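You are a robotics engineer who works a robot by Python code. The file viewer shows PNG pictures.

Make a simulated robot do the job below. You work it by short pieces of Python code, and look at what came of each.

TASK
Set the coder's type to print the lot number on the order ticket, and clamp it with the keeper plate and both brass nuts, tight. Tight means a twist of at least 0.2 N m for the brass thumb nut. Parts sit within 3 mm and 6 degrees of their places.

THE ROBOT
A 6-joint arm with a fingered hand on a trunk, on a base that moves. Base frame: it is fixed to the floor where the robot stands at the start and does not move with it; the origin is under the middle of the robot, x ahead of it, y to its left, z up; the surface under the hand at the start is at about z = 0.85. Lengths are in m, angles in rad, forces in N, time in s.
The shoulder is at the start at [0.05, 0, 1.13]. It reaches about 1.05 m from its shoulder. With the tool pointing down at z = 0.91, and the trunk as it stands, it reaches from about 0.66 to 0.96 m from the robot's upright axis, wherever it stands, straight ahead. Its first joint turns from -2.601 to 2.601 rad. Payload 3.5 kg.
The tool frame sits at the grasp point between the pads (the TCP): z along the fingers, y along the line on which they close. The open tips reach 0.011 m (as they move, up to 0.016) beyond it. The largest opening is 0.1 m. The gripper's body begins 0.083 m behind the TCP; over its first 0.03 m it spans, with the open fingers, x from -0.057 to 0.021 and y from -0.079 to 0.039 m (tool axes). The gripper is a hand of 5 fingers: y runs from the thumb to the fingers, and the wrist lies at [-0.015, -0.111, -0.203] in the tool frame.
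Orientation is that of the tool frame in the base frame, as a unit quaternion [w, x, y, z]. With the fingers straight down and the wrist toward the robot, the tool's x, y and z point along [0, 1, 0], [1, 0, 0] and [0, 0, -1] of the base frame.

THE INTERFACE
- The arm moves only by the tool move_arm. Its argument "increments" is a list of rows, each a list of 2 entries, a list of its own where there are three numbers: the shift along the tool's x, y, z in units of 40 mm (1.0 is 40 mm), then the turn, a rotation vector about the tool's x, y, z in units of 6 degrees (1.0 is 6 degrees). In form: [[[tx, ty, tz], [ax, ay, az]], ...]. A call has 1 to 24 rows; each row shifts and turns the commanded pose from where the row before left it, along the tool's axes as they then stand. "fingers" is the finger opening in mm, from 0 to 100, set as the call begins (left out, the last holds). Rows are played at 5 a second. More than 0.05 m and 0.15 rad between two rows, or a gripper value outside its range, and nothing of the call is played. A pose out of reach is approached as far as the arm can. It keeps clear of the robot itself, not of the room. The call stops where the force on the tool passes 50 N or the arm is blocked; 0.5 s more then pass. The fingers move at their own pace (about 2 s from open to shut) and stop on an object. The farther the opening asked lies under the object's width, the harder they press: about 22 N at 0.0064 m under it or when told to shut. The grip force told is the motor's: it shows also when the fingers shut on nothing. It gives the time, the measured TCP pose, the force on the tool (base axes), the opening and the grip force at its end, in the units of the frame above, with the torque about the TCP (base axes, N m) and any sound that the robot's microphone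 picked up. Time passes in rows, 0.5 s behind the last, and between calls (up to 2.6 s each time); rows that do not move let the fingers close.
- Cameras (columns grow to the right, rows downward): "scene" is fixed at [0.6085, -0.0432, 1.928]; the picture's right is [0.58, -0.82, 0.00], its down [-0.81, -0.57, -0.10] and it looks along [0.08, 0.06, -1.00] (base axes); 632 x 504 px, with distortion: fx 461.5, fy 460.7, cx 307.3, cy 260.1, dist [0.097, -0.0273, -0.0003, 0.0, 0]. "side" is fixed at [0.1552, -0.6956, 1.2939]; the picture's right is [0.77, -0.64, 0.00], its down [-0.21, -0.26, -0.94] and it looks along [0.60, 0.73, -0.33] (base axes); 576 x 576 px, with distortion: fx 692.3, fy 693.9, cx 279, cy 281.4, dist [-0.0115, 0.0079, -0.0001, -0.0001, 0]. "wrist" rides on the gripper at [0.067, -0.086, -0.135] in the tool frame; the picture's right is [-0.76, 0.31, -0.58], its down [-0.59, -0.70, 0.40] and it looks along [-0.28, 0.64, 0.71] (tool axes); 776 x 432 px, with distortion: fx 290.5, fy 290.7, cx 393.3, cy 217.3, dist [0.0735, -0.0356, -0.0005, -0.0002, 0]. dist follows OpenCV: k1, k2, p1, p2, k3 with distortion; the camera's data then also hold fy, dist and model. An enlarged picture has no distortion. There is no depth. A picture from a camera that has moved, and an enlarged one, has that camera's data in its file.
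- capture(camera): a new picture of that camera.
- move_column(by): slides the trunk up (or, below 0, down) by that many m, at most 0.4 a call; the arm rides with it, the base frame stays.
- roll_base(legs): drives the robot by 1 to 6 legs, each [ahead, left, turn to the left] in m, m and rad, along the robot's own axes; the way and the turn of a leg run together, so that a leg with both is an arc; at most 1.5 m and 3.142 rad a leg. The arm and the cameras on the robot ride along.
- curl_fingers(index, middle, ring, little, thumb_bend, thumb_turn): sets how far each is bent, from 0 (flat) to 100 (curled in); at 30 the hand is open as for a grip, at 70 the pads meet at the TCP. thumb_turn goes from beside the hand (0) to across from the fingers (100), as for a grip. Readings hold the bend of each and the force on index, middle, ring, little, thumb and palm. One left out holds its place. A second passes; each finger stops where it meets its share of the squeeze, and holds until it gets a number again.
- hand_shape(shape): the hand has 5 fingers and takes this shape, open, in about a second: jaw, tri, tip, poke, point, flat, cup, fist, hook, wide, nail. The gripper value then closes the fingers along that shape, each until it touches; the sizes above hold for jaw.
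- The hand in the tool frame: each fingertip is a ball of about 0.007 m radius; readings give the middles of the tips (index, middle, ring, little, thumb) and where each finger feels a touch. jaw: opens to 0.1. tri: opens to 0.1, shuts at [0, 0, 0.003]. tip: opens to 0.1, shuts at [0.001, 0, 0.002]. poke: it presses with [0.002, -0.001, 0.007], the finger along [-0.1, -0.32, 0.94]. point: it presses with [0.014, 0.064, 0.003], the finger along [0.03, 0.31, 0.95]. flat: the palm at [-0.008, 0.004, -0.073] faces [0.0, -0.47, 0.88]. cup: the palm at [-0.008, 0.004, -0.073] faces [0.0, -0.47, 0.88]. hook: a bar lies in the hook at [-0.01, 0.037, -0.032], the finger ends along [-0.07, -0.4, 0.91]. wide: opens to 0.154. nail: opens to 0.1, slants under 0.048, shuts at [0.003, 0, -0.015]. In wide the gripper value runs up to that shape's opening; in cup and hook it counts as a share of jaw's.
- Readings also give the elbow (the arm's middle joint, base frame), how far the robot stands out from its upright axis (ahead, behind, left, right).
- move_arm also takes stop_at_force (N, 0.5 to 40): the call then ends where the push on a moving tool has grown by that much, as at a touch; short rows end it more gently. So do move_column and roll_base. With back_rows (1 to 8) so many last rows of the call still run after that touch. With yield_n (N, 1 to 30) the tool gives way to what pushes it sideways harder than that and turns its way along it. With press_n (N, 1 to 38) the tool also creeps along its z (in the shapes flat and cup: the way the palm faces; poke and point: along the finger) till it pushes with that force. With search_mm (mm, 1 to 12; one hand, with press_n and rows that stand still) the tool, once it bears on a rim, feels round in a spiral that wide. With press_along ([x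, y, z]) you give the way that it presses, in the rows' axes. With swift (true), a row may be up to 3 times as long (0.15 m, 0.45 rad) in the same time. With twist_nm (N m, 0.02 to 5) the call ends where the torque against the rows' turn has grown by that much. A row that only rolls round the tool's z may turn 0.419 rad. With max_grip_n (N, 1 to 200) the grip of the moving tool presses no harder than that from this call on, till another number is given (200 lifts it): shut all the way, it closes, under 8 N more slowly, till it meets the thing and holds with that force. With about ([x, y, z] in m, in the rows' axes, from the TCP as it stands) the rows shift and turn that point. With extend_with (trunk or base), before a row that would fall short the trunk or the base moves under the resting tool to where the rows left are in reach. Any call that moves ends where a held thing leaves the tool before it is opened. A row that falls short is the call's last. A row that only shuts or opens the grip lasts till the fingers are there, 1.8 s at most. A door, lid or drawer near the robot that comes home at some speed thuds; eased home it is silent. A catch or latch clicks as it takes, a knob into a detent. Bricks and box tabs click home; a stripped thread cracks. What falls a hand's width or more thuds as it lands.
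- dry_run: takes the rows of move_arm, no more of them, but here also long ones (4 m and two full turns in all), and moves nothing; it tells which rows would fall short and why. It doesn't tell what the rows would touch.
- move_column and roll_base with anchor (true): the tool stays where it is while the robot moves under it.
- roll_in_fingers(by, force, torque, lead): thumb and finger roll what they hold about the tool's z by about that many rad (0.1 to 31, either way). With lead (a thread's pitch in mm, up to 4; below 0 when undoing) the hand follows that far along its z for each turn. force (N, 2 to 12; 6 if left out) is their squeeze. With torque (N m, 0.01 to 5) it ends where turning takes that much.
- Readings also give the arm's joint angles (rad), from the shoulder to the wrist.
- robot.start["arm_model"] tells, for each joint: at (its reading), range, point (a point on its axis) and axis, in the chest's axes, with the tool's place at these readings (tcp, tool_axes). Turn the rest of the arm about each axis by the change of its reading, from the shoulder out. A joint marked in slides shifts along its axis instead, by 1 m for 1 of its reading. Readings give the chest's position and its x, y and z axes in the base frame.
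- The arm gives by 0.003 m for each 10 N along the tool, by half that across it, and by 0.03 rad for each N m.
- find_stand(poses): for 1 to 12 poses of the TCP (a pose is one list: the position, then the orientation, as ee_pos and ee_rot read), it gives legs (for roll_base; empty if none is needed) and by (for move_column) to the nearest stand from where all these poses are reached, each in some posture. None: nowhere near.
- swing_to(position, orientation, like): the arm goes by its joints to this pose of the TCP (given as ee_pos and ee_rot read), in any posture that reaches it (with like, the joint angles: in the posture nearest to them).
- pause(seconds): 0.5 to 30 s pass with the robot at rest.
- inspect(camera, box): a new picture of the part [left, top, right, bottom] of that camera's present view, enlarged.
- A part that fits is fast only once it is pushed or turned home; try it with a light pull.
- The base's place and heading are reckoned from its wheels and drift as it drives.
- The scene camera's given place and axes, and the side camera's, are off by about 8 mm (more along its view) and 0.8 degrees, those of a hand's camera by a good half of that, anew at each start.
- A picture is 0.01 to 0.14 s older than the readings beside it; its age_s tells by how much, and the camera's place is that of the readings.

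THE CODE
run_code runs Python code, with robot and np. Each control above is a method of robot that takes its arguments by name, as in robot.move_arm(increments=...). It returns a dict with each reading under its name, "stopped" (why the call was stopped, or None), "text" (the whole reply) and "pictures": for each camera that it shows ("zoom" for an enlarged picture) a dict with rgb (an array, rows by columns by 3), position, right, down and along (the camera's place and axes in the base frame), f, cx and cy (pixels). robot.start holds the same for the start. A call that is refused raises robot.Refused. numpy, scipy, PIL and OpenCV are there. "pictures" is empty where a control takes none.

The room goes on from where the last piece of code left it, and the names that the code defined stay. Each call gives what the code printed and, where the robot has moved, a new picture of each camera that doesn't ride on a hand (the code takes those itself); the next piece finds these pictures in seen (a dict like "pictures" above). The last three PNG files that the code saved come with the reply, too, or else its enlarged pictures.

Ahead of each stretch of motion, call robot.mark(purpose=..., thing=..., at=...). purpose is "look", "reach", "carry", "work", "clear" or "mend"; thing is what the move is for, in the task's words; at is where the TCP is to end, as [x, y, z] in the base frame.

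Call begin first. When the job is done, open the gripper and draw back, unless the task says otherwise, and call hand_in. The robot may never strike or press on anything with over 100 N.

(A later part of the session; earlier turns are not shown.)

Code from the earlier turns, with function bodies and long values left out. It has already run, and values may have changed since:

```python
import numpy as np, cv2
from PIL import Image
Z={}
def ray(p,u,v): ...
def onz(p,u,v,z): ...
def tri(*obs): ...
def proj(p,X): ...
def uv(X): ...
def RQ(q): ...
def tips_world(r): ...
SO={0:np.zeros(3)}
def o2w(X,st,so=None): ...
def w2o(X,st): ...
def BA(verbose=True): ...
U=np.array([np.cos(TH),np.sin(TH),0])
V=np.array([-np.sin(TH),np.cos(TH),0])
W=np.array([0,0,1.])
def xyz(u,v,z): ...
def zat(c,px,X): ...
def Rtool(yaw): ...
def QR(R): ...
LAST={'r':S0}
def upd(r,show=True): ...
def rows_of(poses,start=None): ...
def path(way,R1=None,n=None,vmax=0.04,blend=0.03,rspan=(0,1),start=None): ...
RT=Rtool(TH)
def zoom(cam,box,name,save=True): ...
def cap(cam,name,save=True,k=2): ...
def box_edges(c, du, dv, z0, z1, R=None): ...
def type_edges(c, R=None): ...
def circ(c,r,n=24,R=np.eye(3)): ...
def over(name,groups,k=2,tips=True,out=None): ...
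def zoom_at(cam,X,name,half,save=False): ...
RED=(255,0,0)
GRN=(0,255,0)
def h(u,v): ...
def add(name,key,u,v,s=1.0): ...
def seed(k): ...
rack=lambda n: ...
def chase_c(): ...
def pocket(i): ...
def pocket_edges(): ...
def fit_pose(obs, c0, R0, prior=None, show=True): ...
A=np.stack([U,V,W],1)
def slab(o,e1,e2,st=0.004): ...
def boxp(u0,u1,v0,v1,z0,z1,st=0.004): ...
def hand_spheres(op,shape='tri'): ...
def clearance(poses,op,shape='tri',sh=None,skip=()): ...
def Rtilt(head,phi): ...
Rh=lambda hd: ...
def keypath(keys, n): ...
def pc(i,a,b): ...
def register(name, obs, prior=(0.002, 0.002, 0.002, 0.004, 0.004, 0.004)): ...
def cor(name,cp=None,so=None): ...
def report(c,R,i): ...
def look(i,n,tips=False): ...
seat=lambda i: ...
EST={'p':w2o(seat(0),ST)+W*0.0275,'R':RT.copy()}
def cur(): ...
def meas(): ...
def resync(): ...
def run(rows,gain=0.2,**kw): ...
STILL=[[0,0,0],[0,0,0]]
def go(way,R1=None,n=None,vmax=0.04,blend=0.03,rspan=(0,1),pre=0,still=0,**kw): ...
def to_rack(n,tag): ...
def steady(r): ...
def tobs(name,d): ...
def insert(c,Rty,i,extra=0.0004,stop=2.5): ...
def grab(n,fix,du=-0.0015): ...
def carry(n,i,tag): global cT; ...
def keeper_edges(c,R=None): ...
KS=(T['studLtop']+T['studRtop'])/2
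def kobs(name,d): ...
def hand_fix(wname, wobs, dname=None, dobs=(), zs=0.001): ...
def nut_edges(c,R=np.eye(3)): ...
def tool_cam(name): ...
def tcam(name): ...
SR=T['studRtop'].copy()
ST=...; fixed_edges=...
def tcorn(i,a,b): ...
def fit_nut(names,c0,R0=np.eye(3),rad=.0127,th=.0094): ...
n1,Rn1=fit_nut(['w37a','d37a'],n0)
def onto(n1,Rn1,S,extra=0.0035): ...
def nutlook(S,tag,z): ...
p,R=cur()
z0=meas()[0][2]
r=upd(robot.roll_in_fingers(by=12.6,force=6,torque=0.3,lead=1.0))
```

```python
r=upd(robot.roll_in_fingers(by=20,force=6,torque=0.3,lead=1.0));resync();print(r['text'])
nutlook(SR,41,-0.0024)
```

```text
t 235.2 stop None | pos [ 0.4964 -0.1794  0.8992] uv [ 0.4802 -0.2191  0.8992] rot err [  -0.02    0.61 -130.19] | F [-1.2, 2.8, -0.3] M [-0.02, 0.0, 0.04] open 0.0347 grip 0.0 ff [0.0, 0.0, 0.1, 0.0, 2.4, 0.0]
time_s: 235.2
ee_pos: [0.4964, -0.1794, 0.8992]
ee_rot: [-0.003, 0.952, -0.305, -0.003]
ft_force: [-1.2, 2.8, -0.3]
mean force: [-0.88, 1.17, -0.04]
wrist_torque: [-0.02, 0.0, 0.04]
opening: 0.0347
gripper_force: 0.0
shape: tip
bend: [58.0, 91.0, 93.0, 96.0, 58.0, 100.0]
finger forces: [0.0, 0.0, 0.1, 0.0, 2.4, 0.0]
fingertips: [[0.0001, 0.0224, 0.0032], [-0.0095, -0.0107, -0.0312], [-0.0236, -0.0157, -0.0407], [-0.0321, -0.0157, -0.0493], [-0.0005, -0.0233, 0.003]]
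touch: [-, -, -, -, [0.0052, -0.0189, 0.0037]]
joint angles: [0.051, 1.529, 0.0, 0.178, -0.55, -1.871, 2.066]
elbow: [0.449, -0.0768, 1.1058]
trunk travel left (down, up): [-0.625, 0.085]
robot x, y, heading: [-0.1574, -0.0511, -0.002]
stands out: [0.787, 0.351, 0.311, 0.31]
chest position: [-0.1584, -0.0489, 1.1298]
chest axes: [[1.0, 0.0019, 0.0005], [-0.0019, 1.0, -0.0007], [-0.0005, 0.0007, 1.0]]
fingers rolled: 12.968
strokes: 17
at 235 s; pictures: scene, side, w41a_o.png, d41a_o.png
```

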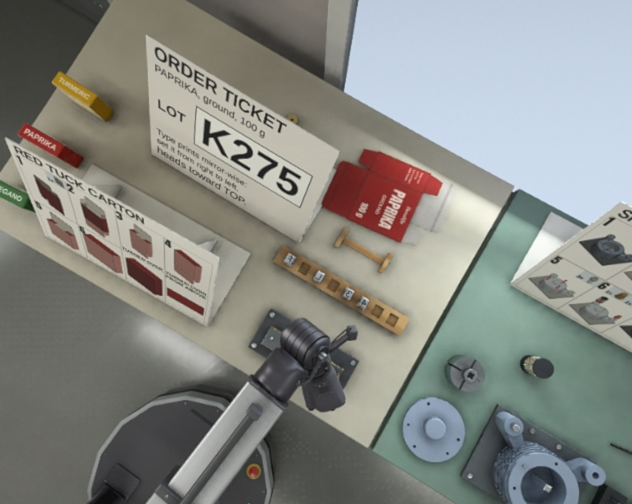

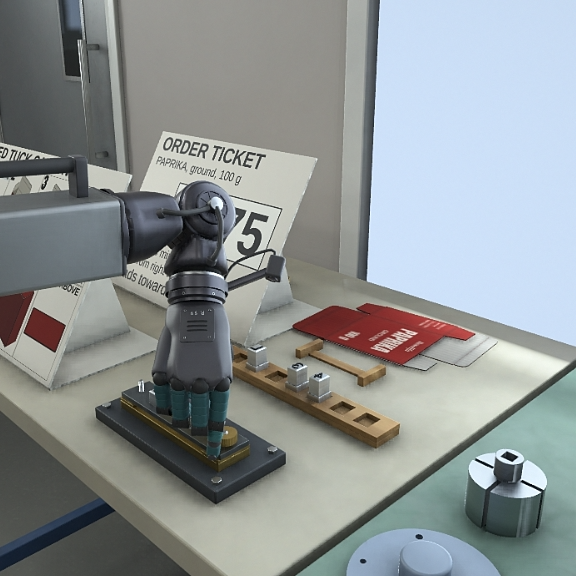

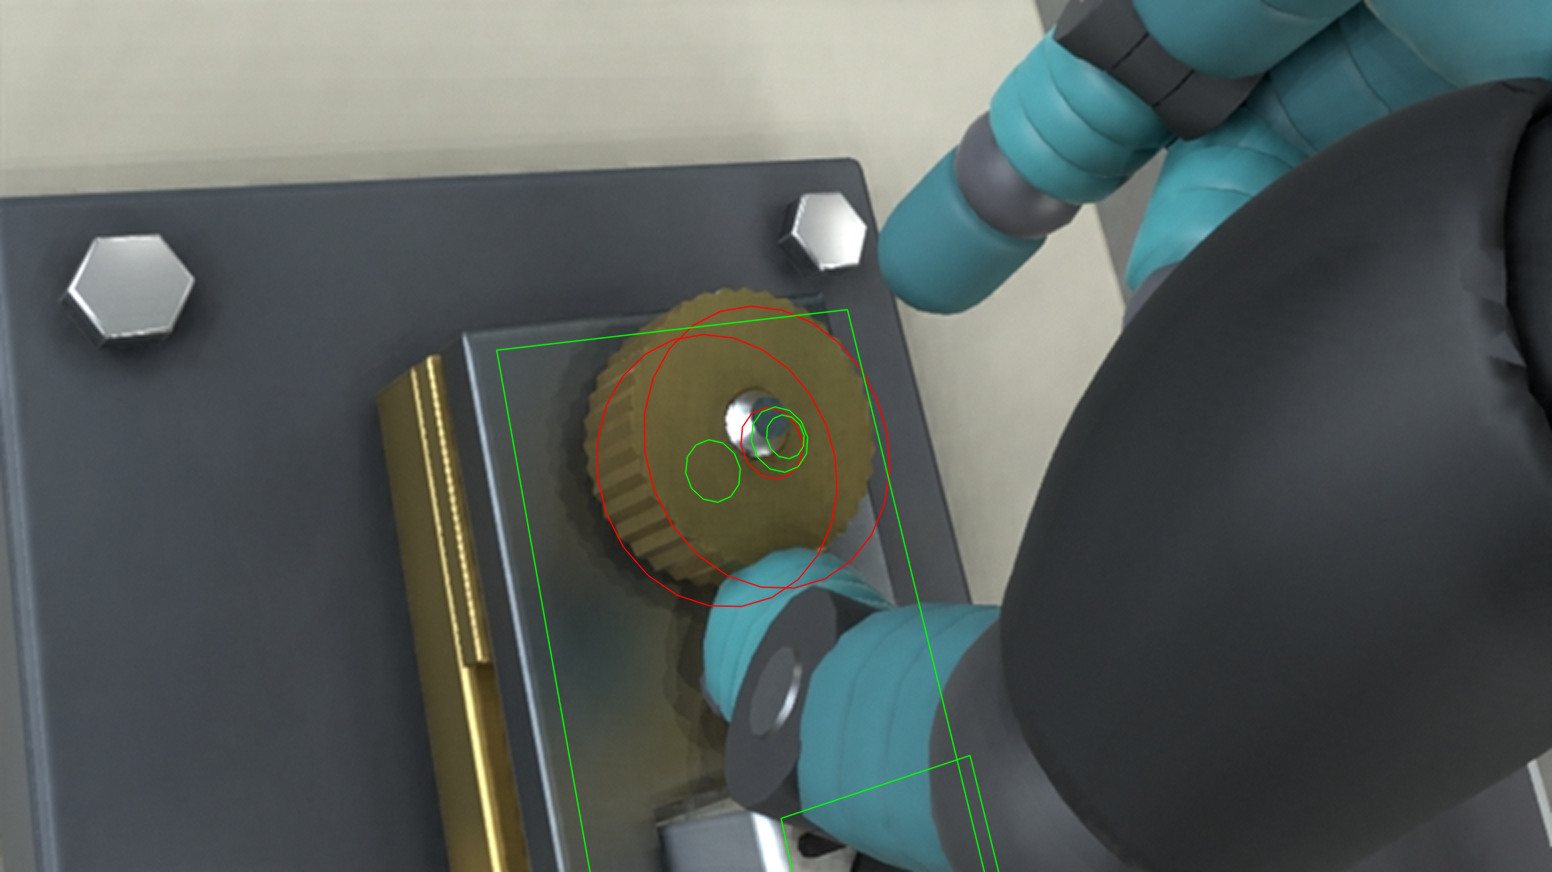

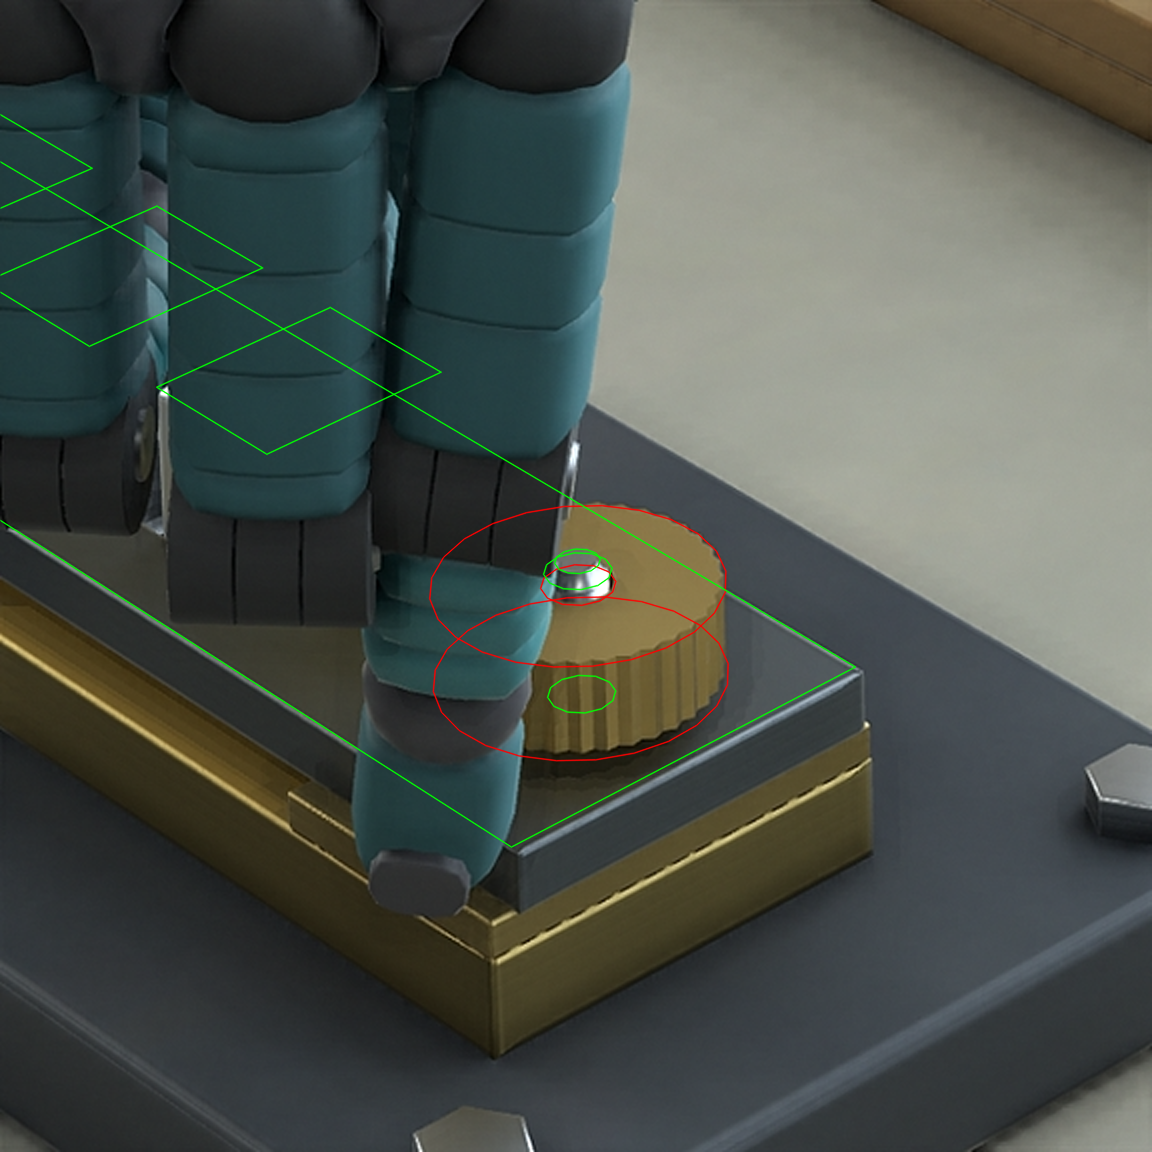

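```python
print({k:v for k,v in LAST['r'].items() if k not in('text','pictures','fingertips','chest axes')})
p,R=cur();gR=w2o(SR,ST)-W*0.0025
robot.mark(purpose='mend',thing='brass nut',at=list(map(float,gR)))
P=keypath([(p,-130.2,0),(p+W*0.022,-130.2,0),(gR+W*0.036,-110,0),(gR+W*0.036,25,0)],24)
rows=rows_of(P);print(np.linalg.norm(np.array(rows)[:,1],axis=1).max())
print(robot.dry_run(increments=rows+rows_of([(gR,Rtilt(25,0)),(gR,Rtilt(-10,0)),(gR,Rtilt(-40,0))][:0],P[-1]))['text'])
print(robot.dry_run(increments=rows_of(P[3::4]+[(gR,Rtilt(25,0)),(gR,Rtilt(-10,0)),(gR,Rtilt(-40,0))]))['text'])
```

```text
{'stopped': None, 'time_s': 235.2, 'ee_pos': [0.4964, -0.1794, 0.8992], 'ee_rot': [-0.003, 0.952, -0.305, -0.003], 'ft_force': [-1.2, 2.8, -0.3], 'mean force': [-0.88, 1.17, -0.04], 'wrist_torque': [-0.02, 0.0, 0.04], 'opening': 0.0347, 'gripper_force': 0.0, 'shape': 'tip', 'bend': [58.0, 91.0, 93.0, 96.0, 58.0, 100.0], 'finger forces': [0.0, 0.0, 0.1, 0.0, 2.4, 0.0], 'touch': [None, None, None, None, [0.0052, -0.0189, 0.0037]], 'joint angles': [0.051, 1.529, 0.0, 0.178, -0.55, -1.871, 2.066], 'elbow': [0.449, -0.0768, 1.1058], 'trunk travel left (down, up)': [-0.625, 0.085], 'robot x, y, heading': [-0.1574, -0.0511, -0.002], 'stands out': [0.787, 0.351, 0.311, 0.31], 'chest position': [-0.1584, -0.0489, 1.1298], 'fingers rolled': 12.968, 'strokes': 17}
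1.569591966346479
every row is in reach
fingertips at the last pose, as now bent (base frame): [[0.527, -0.167, 0.931], [0.503, -0.191, 0.966], [0.506, -0.206, 0.975], [0.511, -0.214, 0.983], [0.488, -0.189, 0.931]]
every row is in reach
fingertips at the last pose, as now bent (base frame): [[0.526, -0.19, 0.895], [0.494, -0.179, 0.93], [0.481, -0.188, 0.939], [0.476, -0.195, 0.947], [0.489, -0.164, 0.895]]
at 235 s; pictures: scene, side
```

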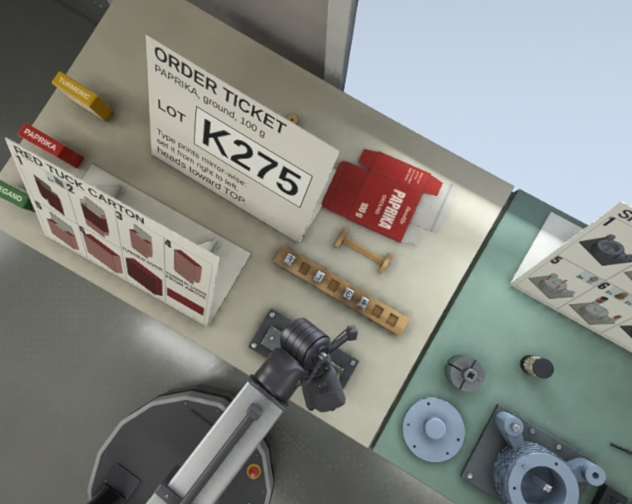

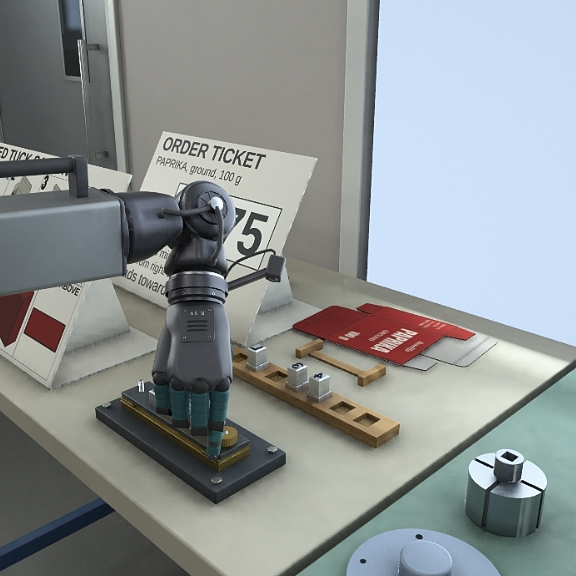

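```python
P=keypath([(p,-130.2,0),(p+W*0.022,-130.2,0),(gR+W*0.034,-110,0),(gR+W*0.034,0,0)],24)
rows=rows_of(P);print(np.linalg.norm(np.array(rows)[:,1],axis=1).max())
r=run(rows)
r=upd(robot.hand_shape(shape='tri'))
cap('wrist','wcur',save=False)
zoom_at('wrist',SR+V*0.015,'w42a',130);zoom_at('side',SR-W*0.005,'d42a',48)
g=[(nut_edges(SR-W*0.002),RED),(fixed_edges(),GRN)]
over('w42a',g,tips=False);over('d42a',g,tips=False)
zoom_at('side',KS+W*.005,'d42b',70,save=True)
```

```text
1.3450285877278019
t 240.4 stop None | pos [ 0.5078 -0.1773  0.9325] uv [ 0.4917 -0.218   0.9325] rot err [-0.25  0.23 -0.04] | F [-0.3, -0.9, -0.1] M [0.0, 0.0, 0.01] open 0.0357 grip 0.1 ff [0.1, 0.0, 0.0, 0.0, 0.0, 0.1]
  reading - estimate mm [-1.9  1.   0.5]
t 241.3 stop None | pos [ 0.5078 -0.1773  0.9324] uv [ 0.4917 -0.218   0.9324] rot err [-0.25  0.23 -0.2 ] | F [-0.4, 0.2, 0.4] M [0.0, 0.0, 0.02] open 0.0975 grip 0.1 ff [0.0, 0.1, 0.0, 0.1, 0.0, 0.0]
at 241 s; pictures: scene, side, w42a_o.png, d42a_o.png, d42b.png
```

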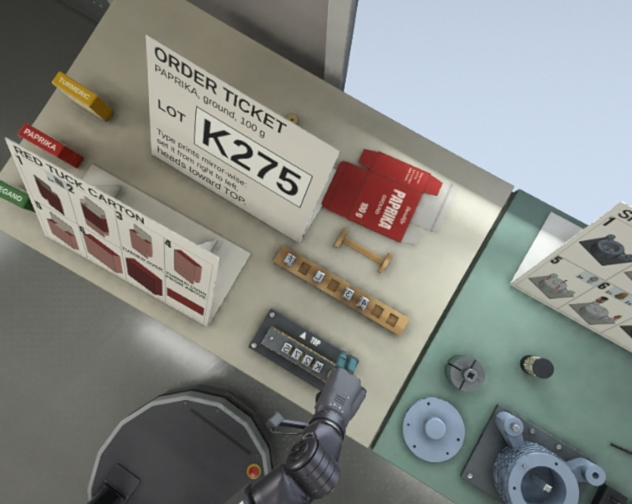

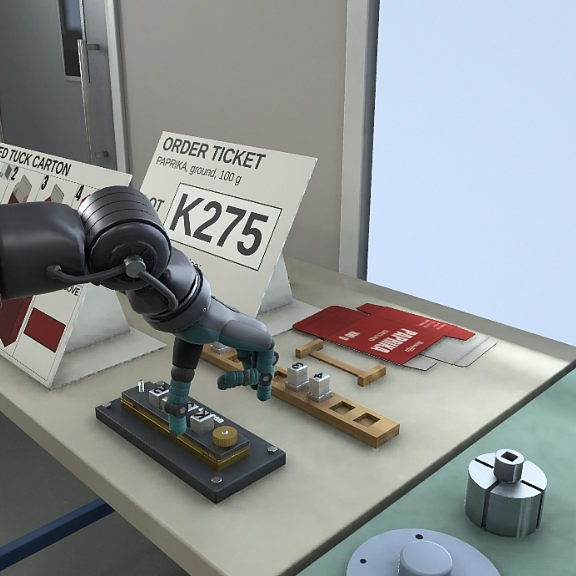

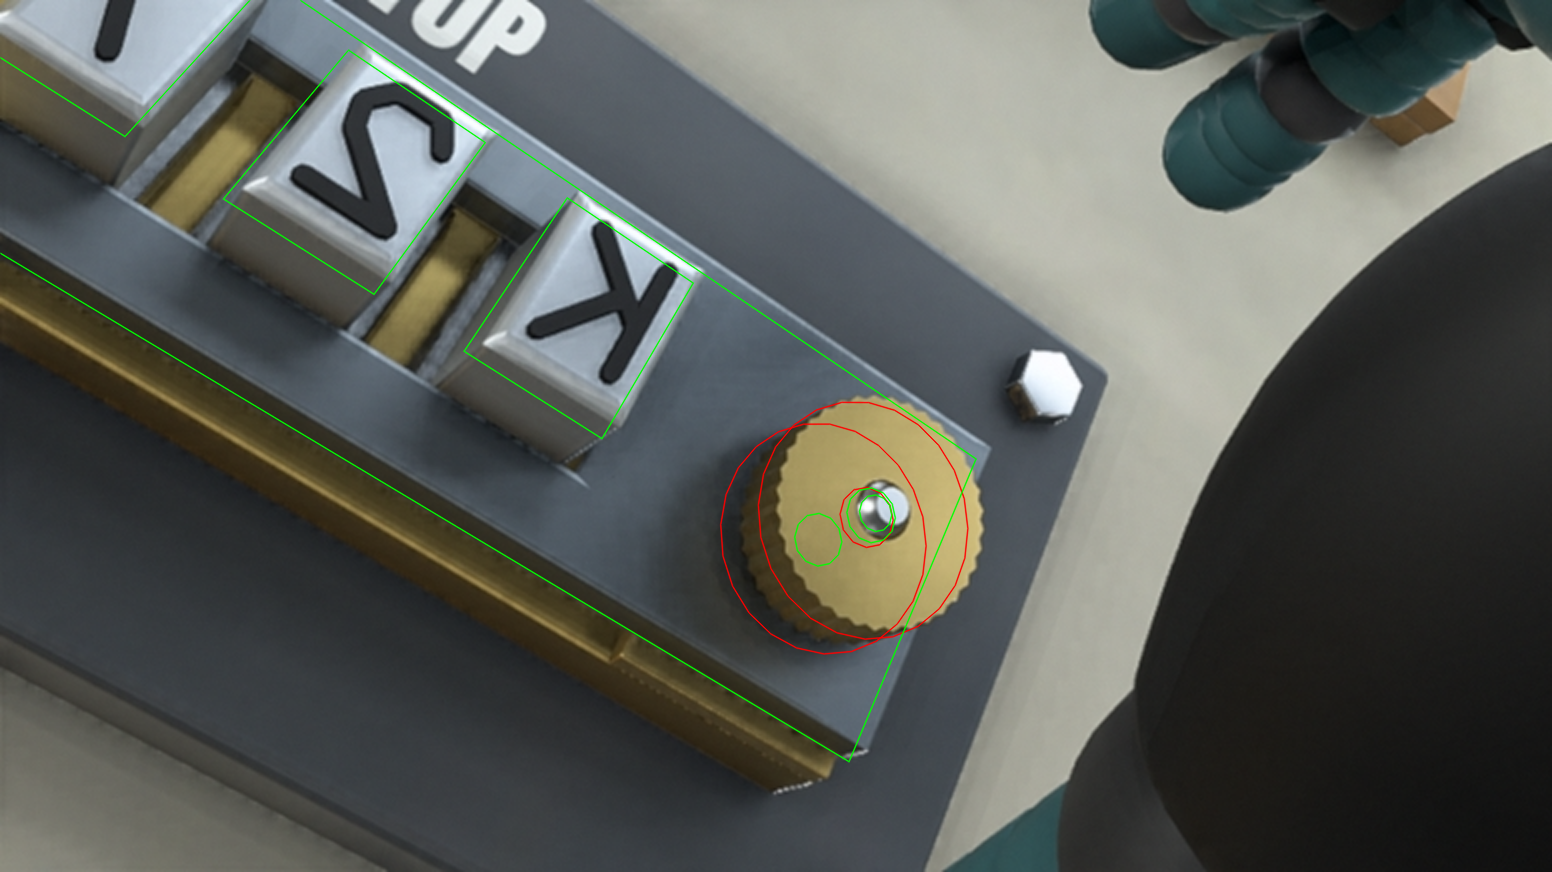

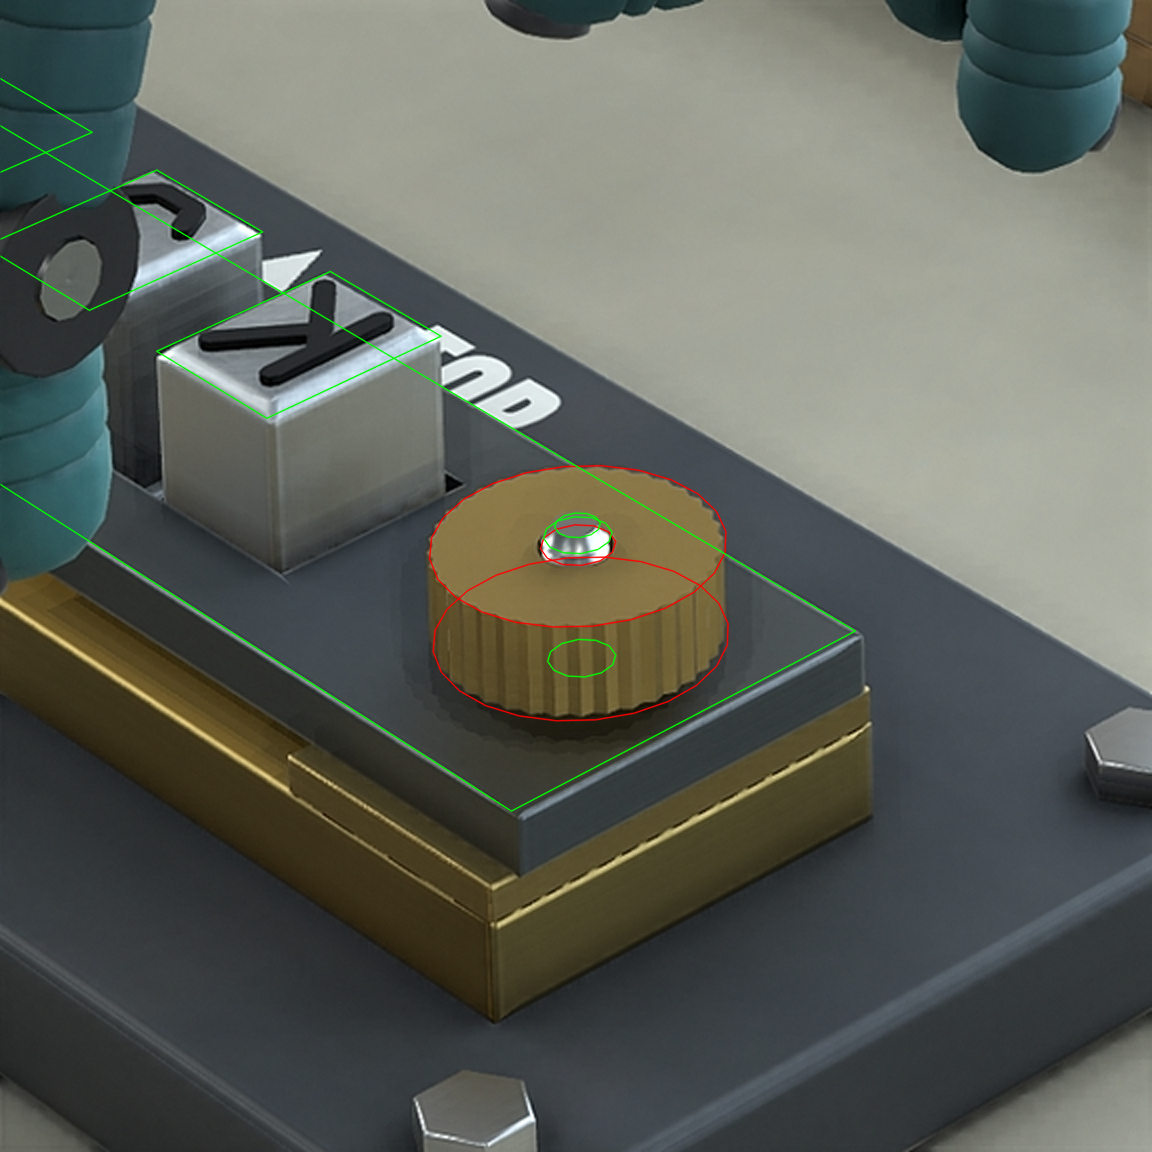

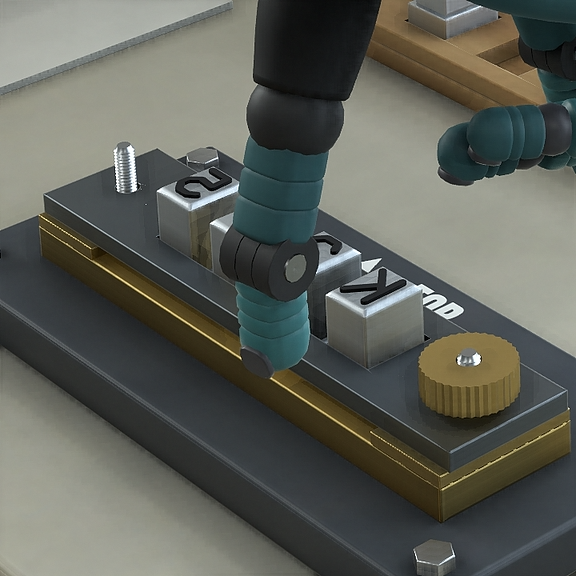

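```python
d=hand_fix('w42a',[(SR,h(893,506))])
EST['p']=meas()[0]+d
gR=w2o(SR,ST)-W*0.002
r=go([gR+W*0.014,gR],Rtilt(20,0),n=8,fingers=40,max_grip_n=200,stop_at_force=5);print(r['fingertips'])
cap('wrist','wcur',save=False)
zoom_at('wrist',SR,'w43a',110);zoom_at('side',SR-W*0.005,'d43a',48)
over('w43a',g);over('d43a',g)
```

```text
hand fix mm [-1.8   1.58 -0.01] [-0.   0.  -0.2  0.1 -0. ]
t 243.3 stop None | pos [ 0.5116 -0.1815  0.8961] uv [ 0.4952 -0.2225  0.8961] rot err [ 0.16  0.01 20.25] | F [-0.5, 0.4, 0.6] M [0.01, -0.01, 0.01] open 0.0385 grip 0.0 ff [0.0, 0.0, 0.1, 0.1, 0.1, 0.1]
  reading - estimate mm [ 1.5 -3.5 -2.4]
[[0.0081, 0.0277, 0.0034], [-0.0088, 0.0274, 0.0043], [-0.0235, -0.0164, -0.041], [-0.0321, -0.0157, -0.0493], [-0.0003, -0.028, 0.0023]]
at 243 s; pictures: scene, side, w43a_o.png, d43a_o.png
```

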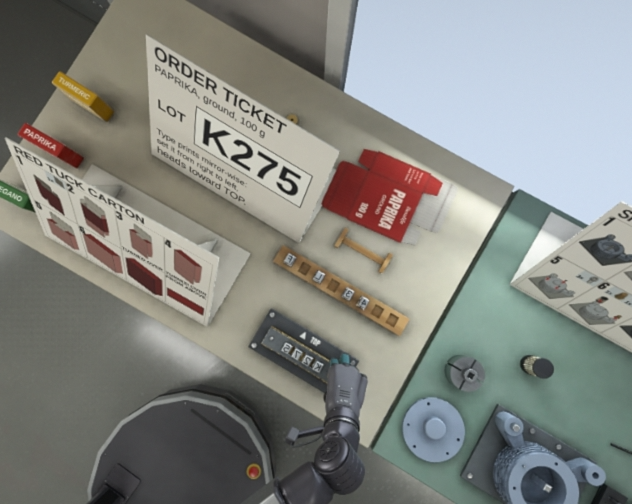

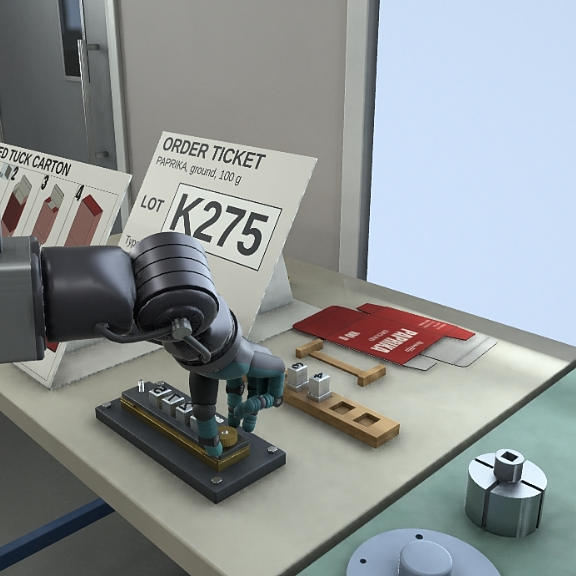

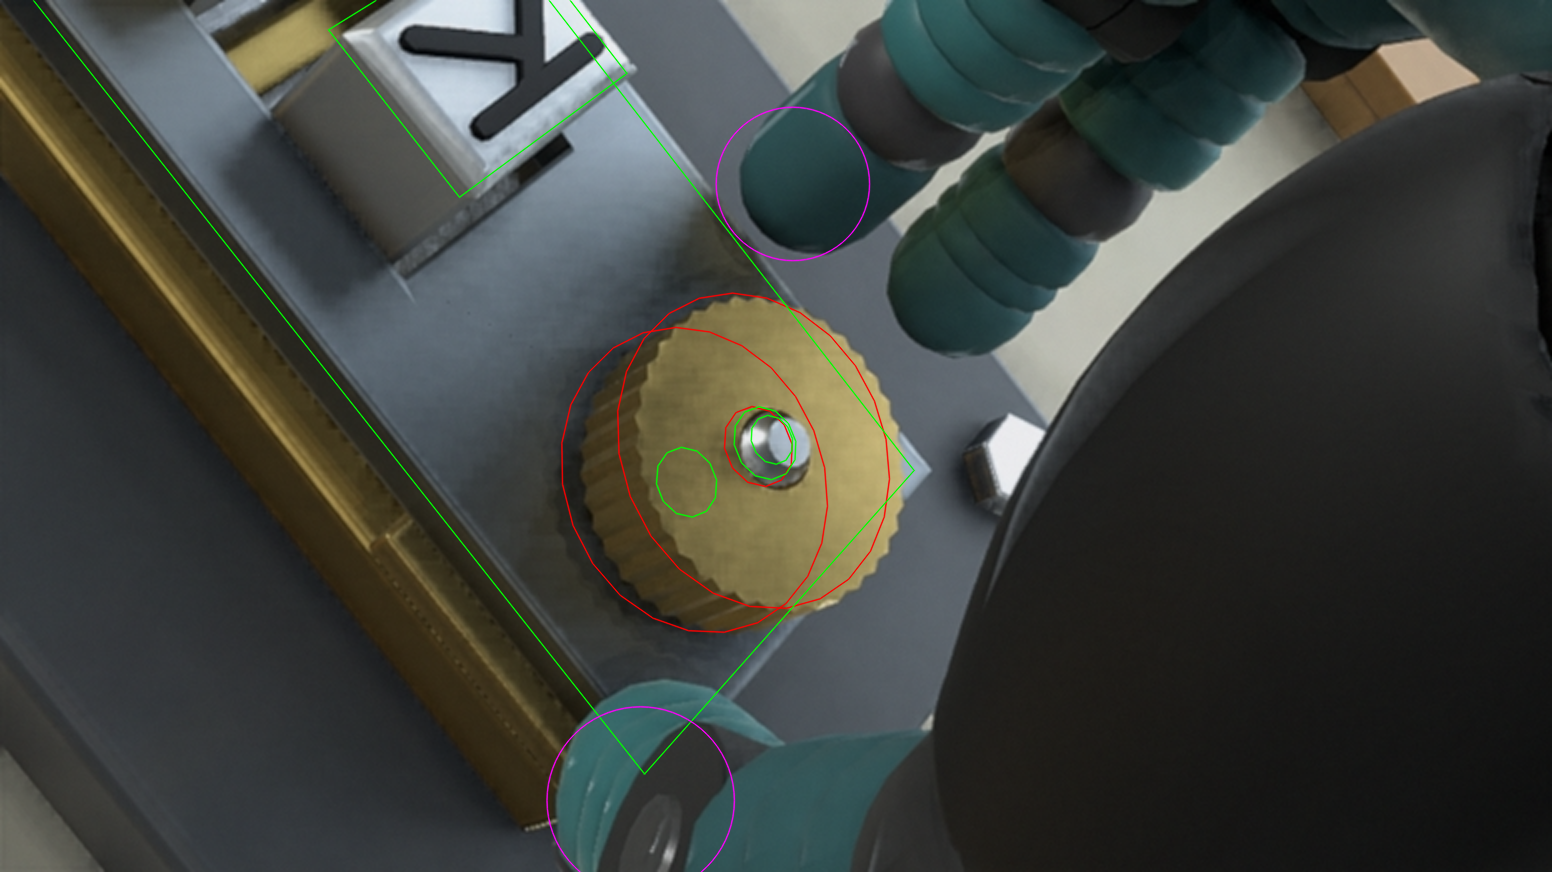

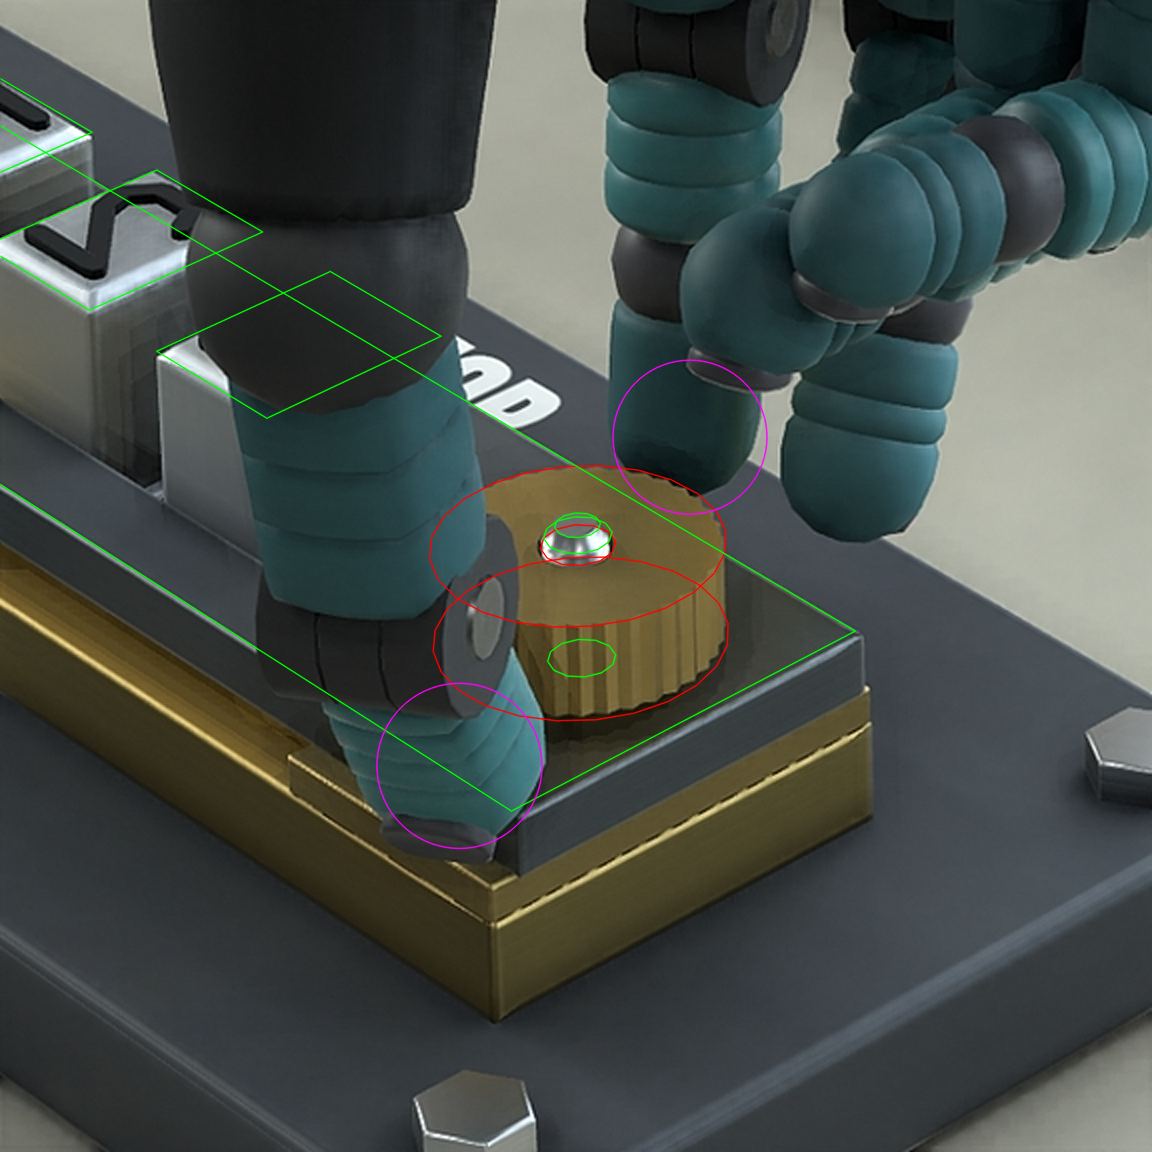

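```python
register('w43a',[(SR,*h(787,442))],prior=(.002,.002,.001,.0005,.0005,.0005))
NR_=SR-W*0.002;Rt=cur()[1]
for n,a,b in(('index',(813,182),(684,418)),('middle',(958,285),(860,466)),('thumb',(655,780),(462,752))):
    X,e=tri((cor('w43a'),*h(*a)),(cor('d43a'),*h(*b)));print(n,'from the nut top, tool axes mm',(1000*Rt.T@(X-NR_)).round(1),e)
for z in(-.001,0,.001): print('nut top in tool',1000*onz(tcam('w43a'),*h(776,449),z))
```

```text
w43a fix [-0.0009  0.0009 -0.0002  0.      0.      0.    ] res [-0.1 -0. ]
index from the nut top, tool axes mm [ 4.7 27.3  3.7] [0.0001, 0.0001]
middle from the nut top, tool axes mm [-13.   28.2   4.3] [0.0, 0.0]
thumb from the nut top, tool axes mm [ -3.4 -26.3   4.6] [0.0002, 0.0002]
nut top in tool [ 3.5948 -1.4251 -1.    ]
nut top in tool [ 3.1552 -0.8263  0.    ]
nut top in tool [ 2.7156 -0.2276  1.    ]
at 243 s; pictures: none, as the robot has not moved
```

```python
p,R=cur()
robot.mark(purpose='work',thing='brass nut',at=list(map(float,gR)))
r=run(rows_of([(p+R@np.array([0.0037,-0.0007,-0.0006]),R)]))
r=run([STILL]*3,fingers=0,max_grip_n=200);print(r['fingertips'],r.get('touch'),r.get('mean force'))
zoom_at('wrist',SR,'w44a',80,save=True)
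if r['finger forces'][4]>10 and min(r['finger forces'][:2])>3:
    r=run([[[0,0,0],[0,0,0.4]]]*20,twist_nm=0.3);print(r['fingertips'],r.get('touch'));print(r['text'][-250:])
    cap('wrist','wcur',save=False)
    zoom_at('wrist',SR,'w44b',80,save=True);zoom_at('side',SR-W*0.005,'d44b',48,save=True)
```

```text
t 243.9 stop None | pos [ 0.5093 -0.1782  0.8971] uv [ 0.4931 -0.219   0.8971] rot err [ 0.23  0.25 19.99] | F [0.3, -0.6, 0.2] M [0.01, -0.02, 0.0] open 0.0385 grip 0.1 ff [0.0, 0.0, 0.0, 0.0, 0.0, 0.0]
  reading - estimate mm [ 1.1 -2.5 -1.5]
t 246.0 stop None | pos [ 0.5093 -0.1769  0.8983] uv [ 0.4932 -0.2177  0.8983] rot err [ 0.23  0.25 19.99] | F [-3.5, 0.7, 0.6] M [0.01, 0.0, 0.01] open 0.0186 grip 22.2 ff [7.1, 9.2, 0.0, 0.0, 17.6, 0.0]
  reading - estimate mm [ 1.  -0.7  0. ]
[[0.0093, 0.0144, 0.0035], [-0.008, 0.0163, 0.003], [-0.024, -0.0197, -0.0515], [-0.0329, -0.0179, -0.061], [0.0011, -0.0183, 0.0029]] [[0.0062, 0.011, 0.0031], [-0.0079, 0.0108, 0.0033], None, None, [0.0, -0.0138, 0.003]] [-0.92, 0.02, 0.02]
t 252.1 stop None | pos [ 0.5143 -0.1763  0.899 ] uv [ 0.4983 -0.2175  0.899 ] rot err [  0.19  -0.65 -27.82] | F [14.1, 0.8, 2.5] M [0.04, -0.06, 0.03] open 0.004 grip 22.1 ff [0.0, 14.2, 0.1, 0.1, 19.3, 0.0]
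  (estimate reset)
[[0.0088, 0.0081, 0.0016], [-0.0046, 0.0123, 0.0039], [-0.0227, -0.0193, -0.056], [-0.0316, -0.0172, -0.0623], [0.0126, 0.0031, -0.0043]] [None, [-0.0041, 0.0092, 0.0036], None, None, [0.0092, 0.0022, 0.0022]]
l left (down, up): [-0.625, 0.085]
robot x, y, heading: [-0.1574, -0.0512, -0.002]
stands out: [0.717, 0.351, 0.311, 0.31]
chest position: [-0.1577, -0.0505, 1.1303]
chest axes: [[1.0, 0.0018, -0.0003], [-0.0018, 1.0, -0.0005], [0.0003, 0.0005, 1.0]]
at 252 s; pictures: scene, side, w44a.png, w44b.png, d44b.png
```

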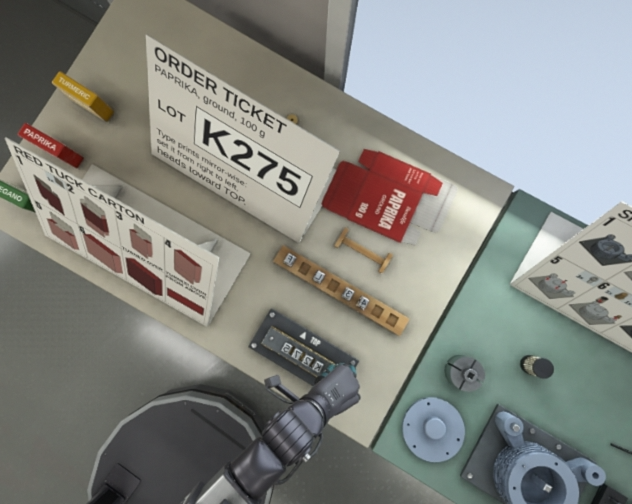

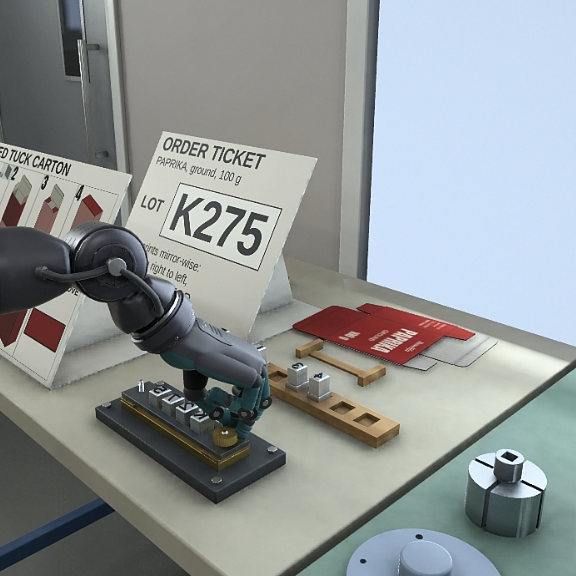

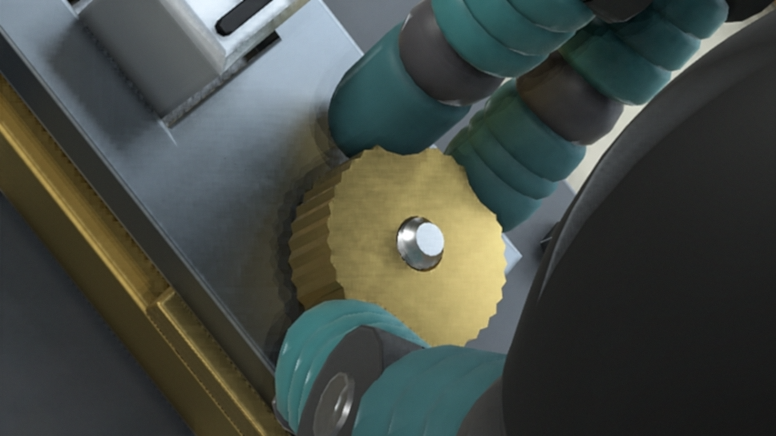

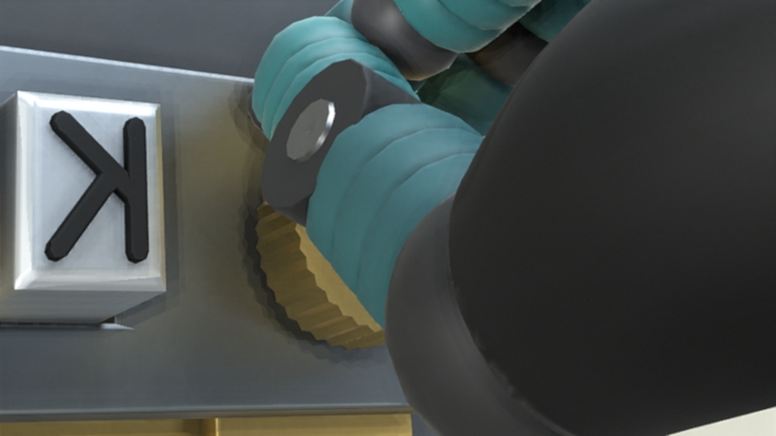

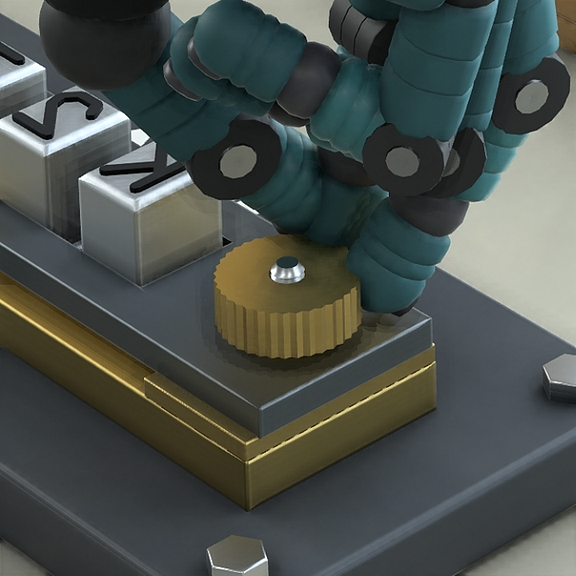

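```python
robot.mark(purpose='mend',thing='brass nut',at=list(map(float,gR)))
pc_=gR.copy();Rc_=Rtilt(-28,0)   # the commanded pose is still over the nut's axis
EST['p']=pc_;EST['R']=Rc_
r=run(rows_of([(pc_+U*0.005+W*0.001,Rc_),(pc_+U*0.009+W*0.005,Rc_),(pc_+U*0.009+W*0.012,Rc_),(pc_+U*0.006+W*0.02,Rc_)]),max_grip_n=4)
print(r['fingertips'],r.get('touch'))
zoom_at('side',SR-W*0.005,'d45a',48,save=True)
Image.fromarray(Z['d42a']['rgb']).save('d42a.png')
```

```text
t 253.4 stop stopped in row 4: the held thing left the tool; the commanded pose is now the measured one | pos [ 0.5158 -0.176   0.9119] uv [ 0.4998 -0.2173  0.9119] rot err [ -0.01   0.16 -27.76] | F [-0.1, -0.3, -0.7] M [-0.03, 0.0, 0.02] open 0.0001 grip 5.4 ff [0.1, 0.0, 0.0, 0.0, 0.0, 0.1]
  (estimate reset)
[[0.0091, 0.0064, 0.002], [-0.0091, 0.0032, 0.0031], [-0.0227, -0.0191, -0.0541], [-0.0321, -0.017, -0.0621], [0.0027, -0.0026, 0.0011]] None
at 253 s; pictures: scene, side, d45a.png, d42a.png
```

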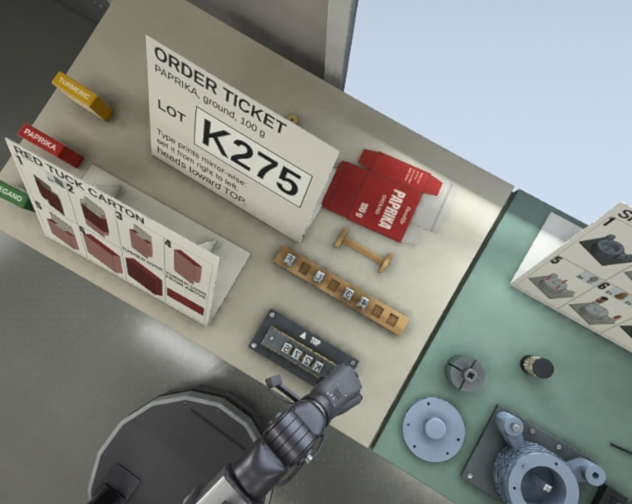

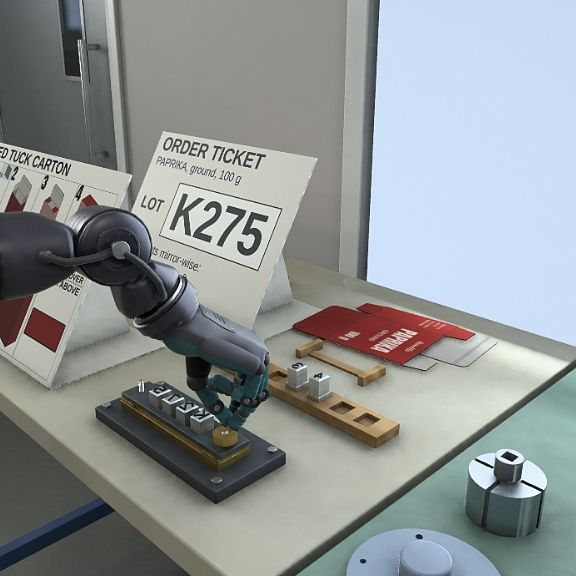

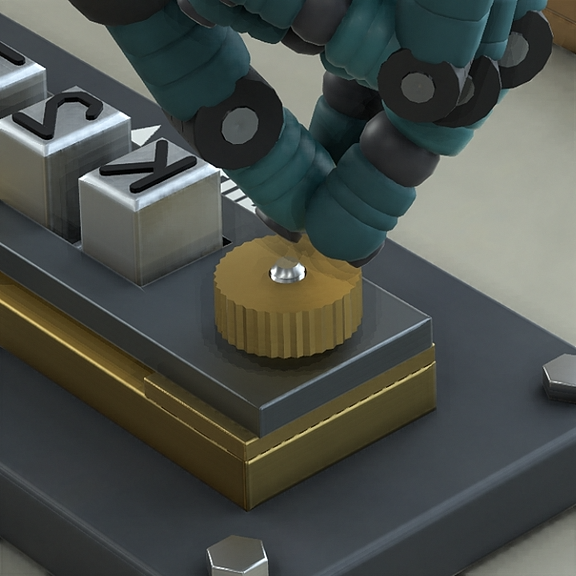

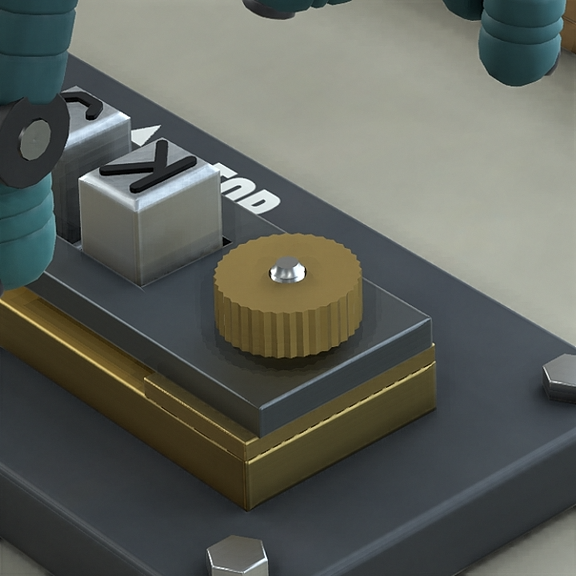

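```python
cap('wrist','wcur',save=False)
N1=SR.copy();N1[2]=0.8985
zoom_at('wrist',N1,'w46a',130);zoom_at('side',N1,'d46a',48)
g=[(nut_edges(N1),RED),(fixed_edges(),GRN)]
over('w46a',g);over('d46a',g)
print(uv(SR),uv(gR),uv(meas()[0]),uv(cur()[0]))
```

```text
[ 0.4952 -0.218   0.9005] [ 0.4937 -0.219   0.8985] [ 0.4998 -0.2173  0.9119] [ 0.4998 -0.2173  0.9119]
at 253 s; pictures: w46a_o.png, d46a_o.png
```

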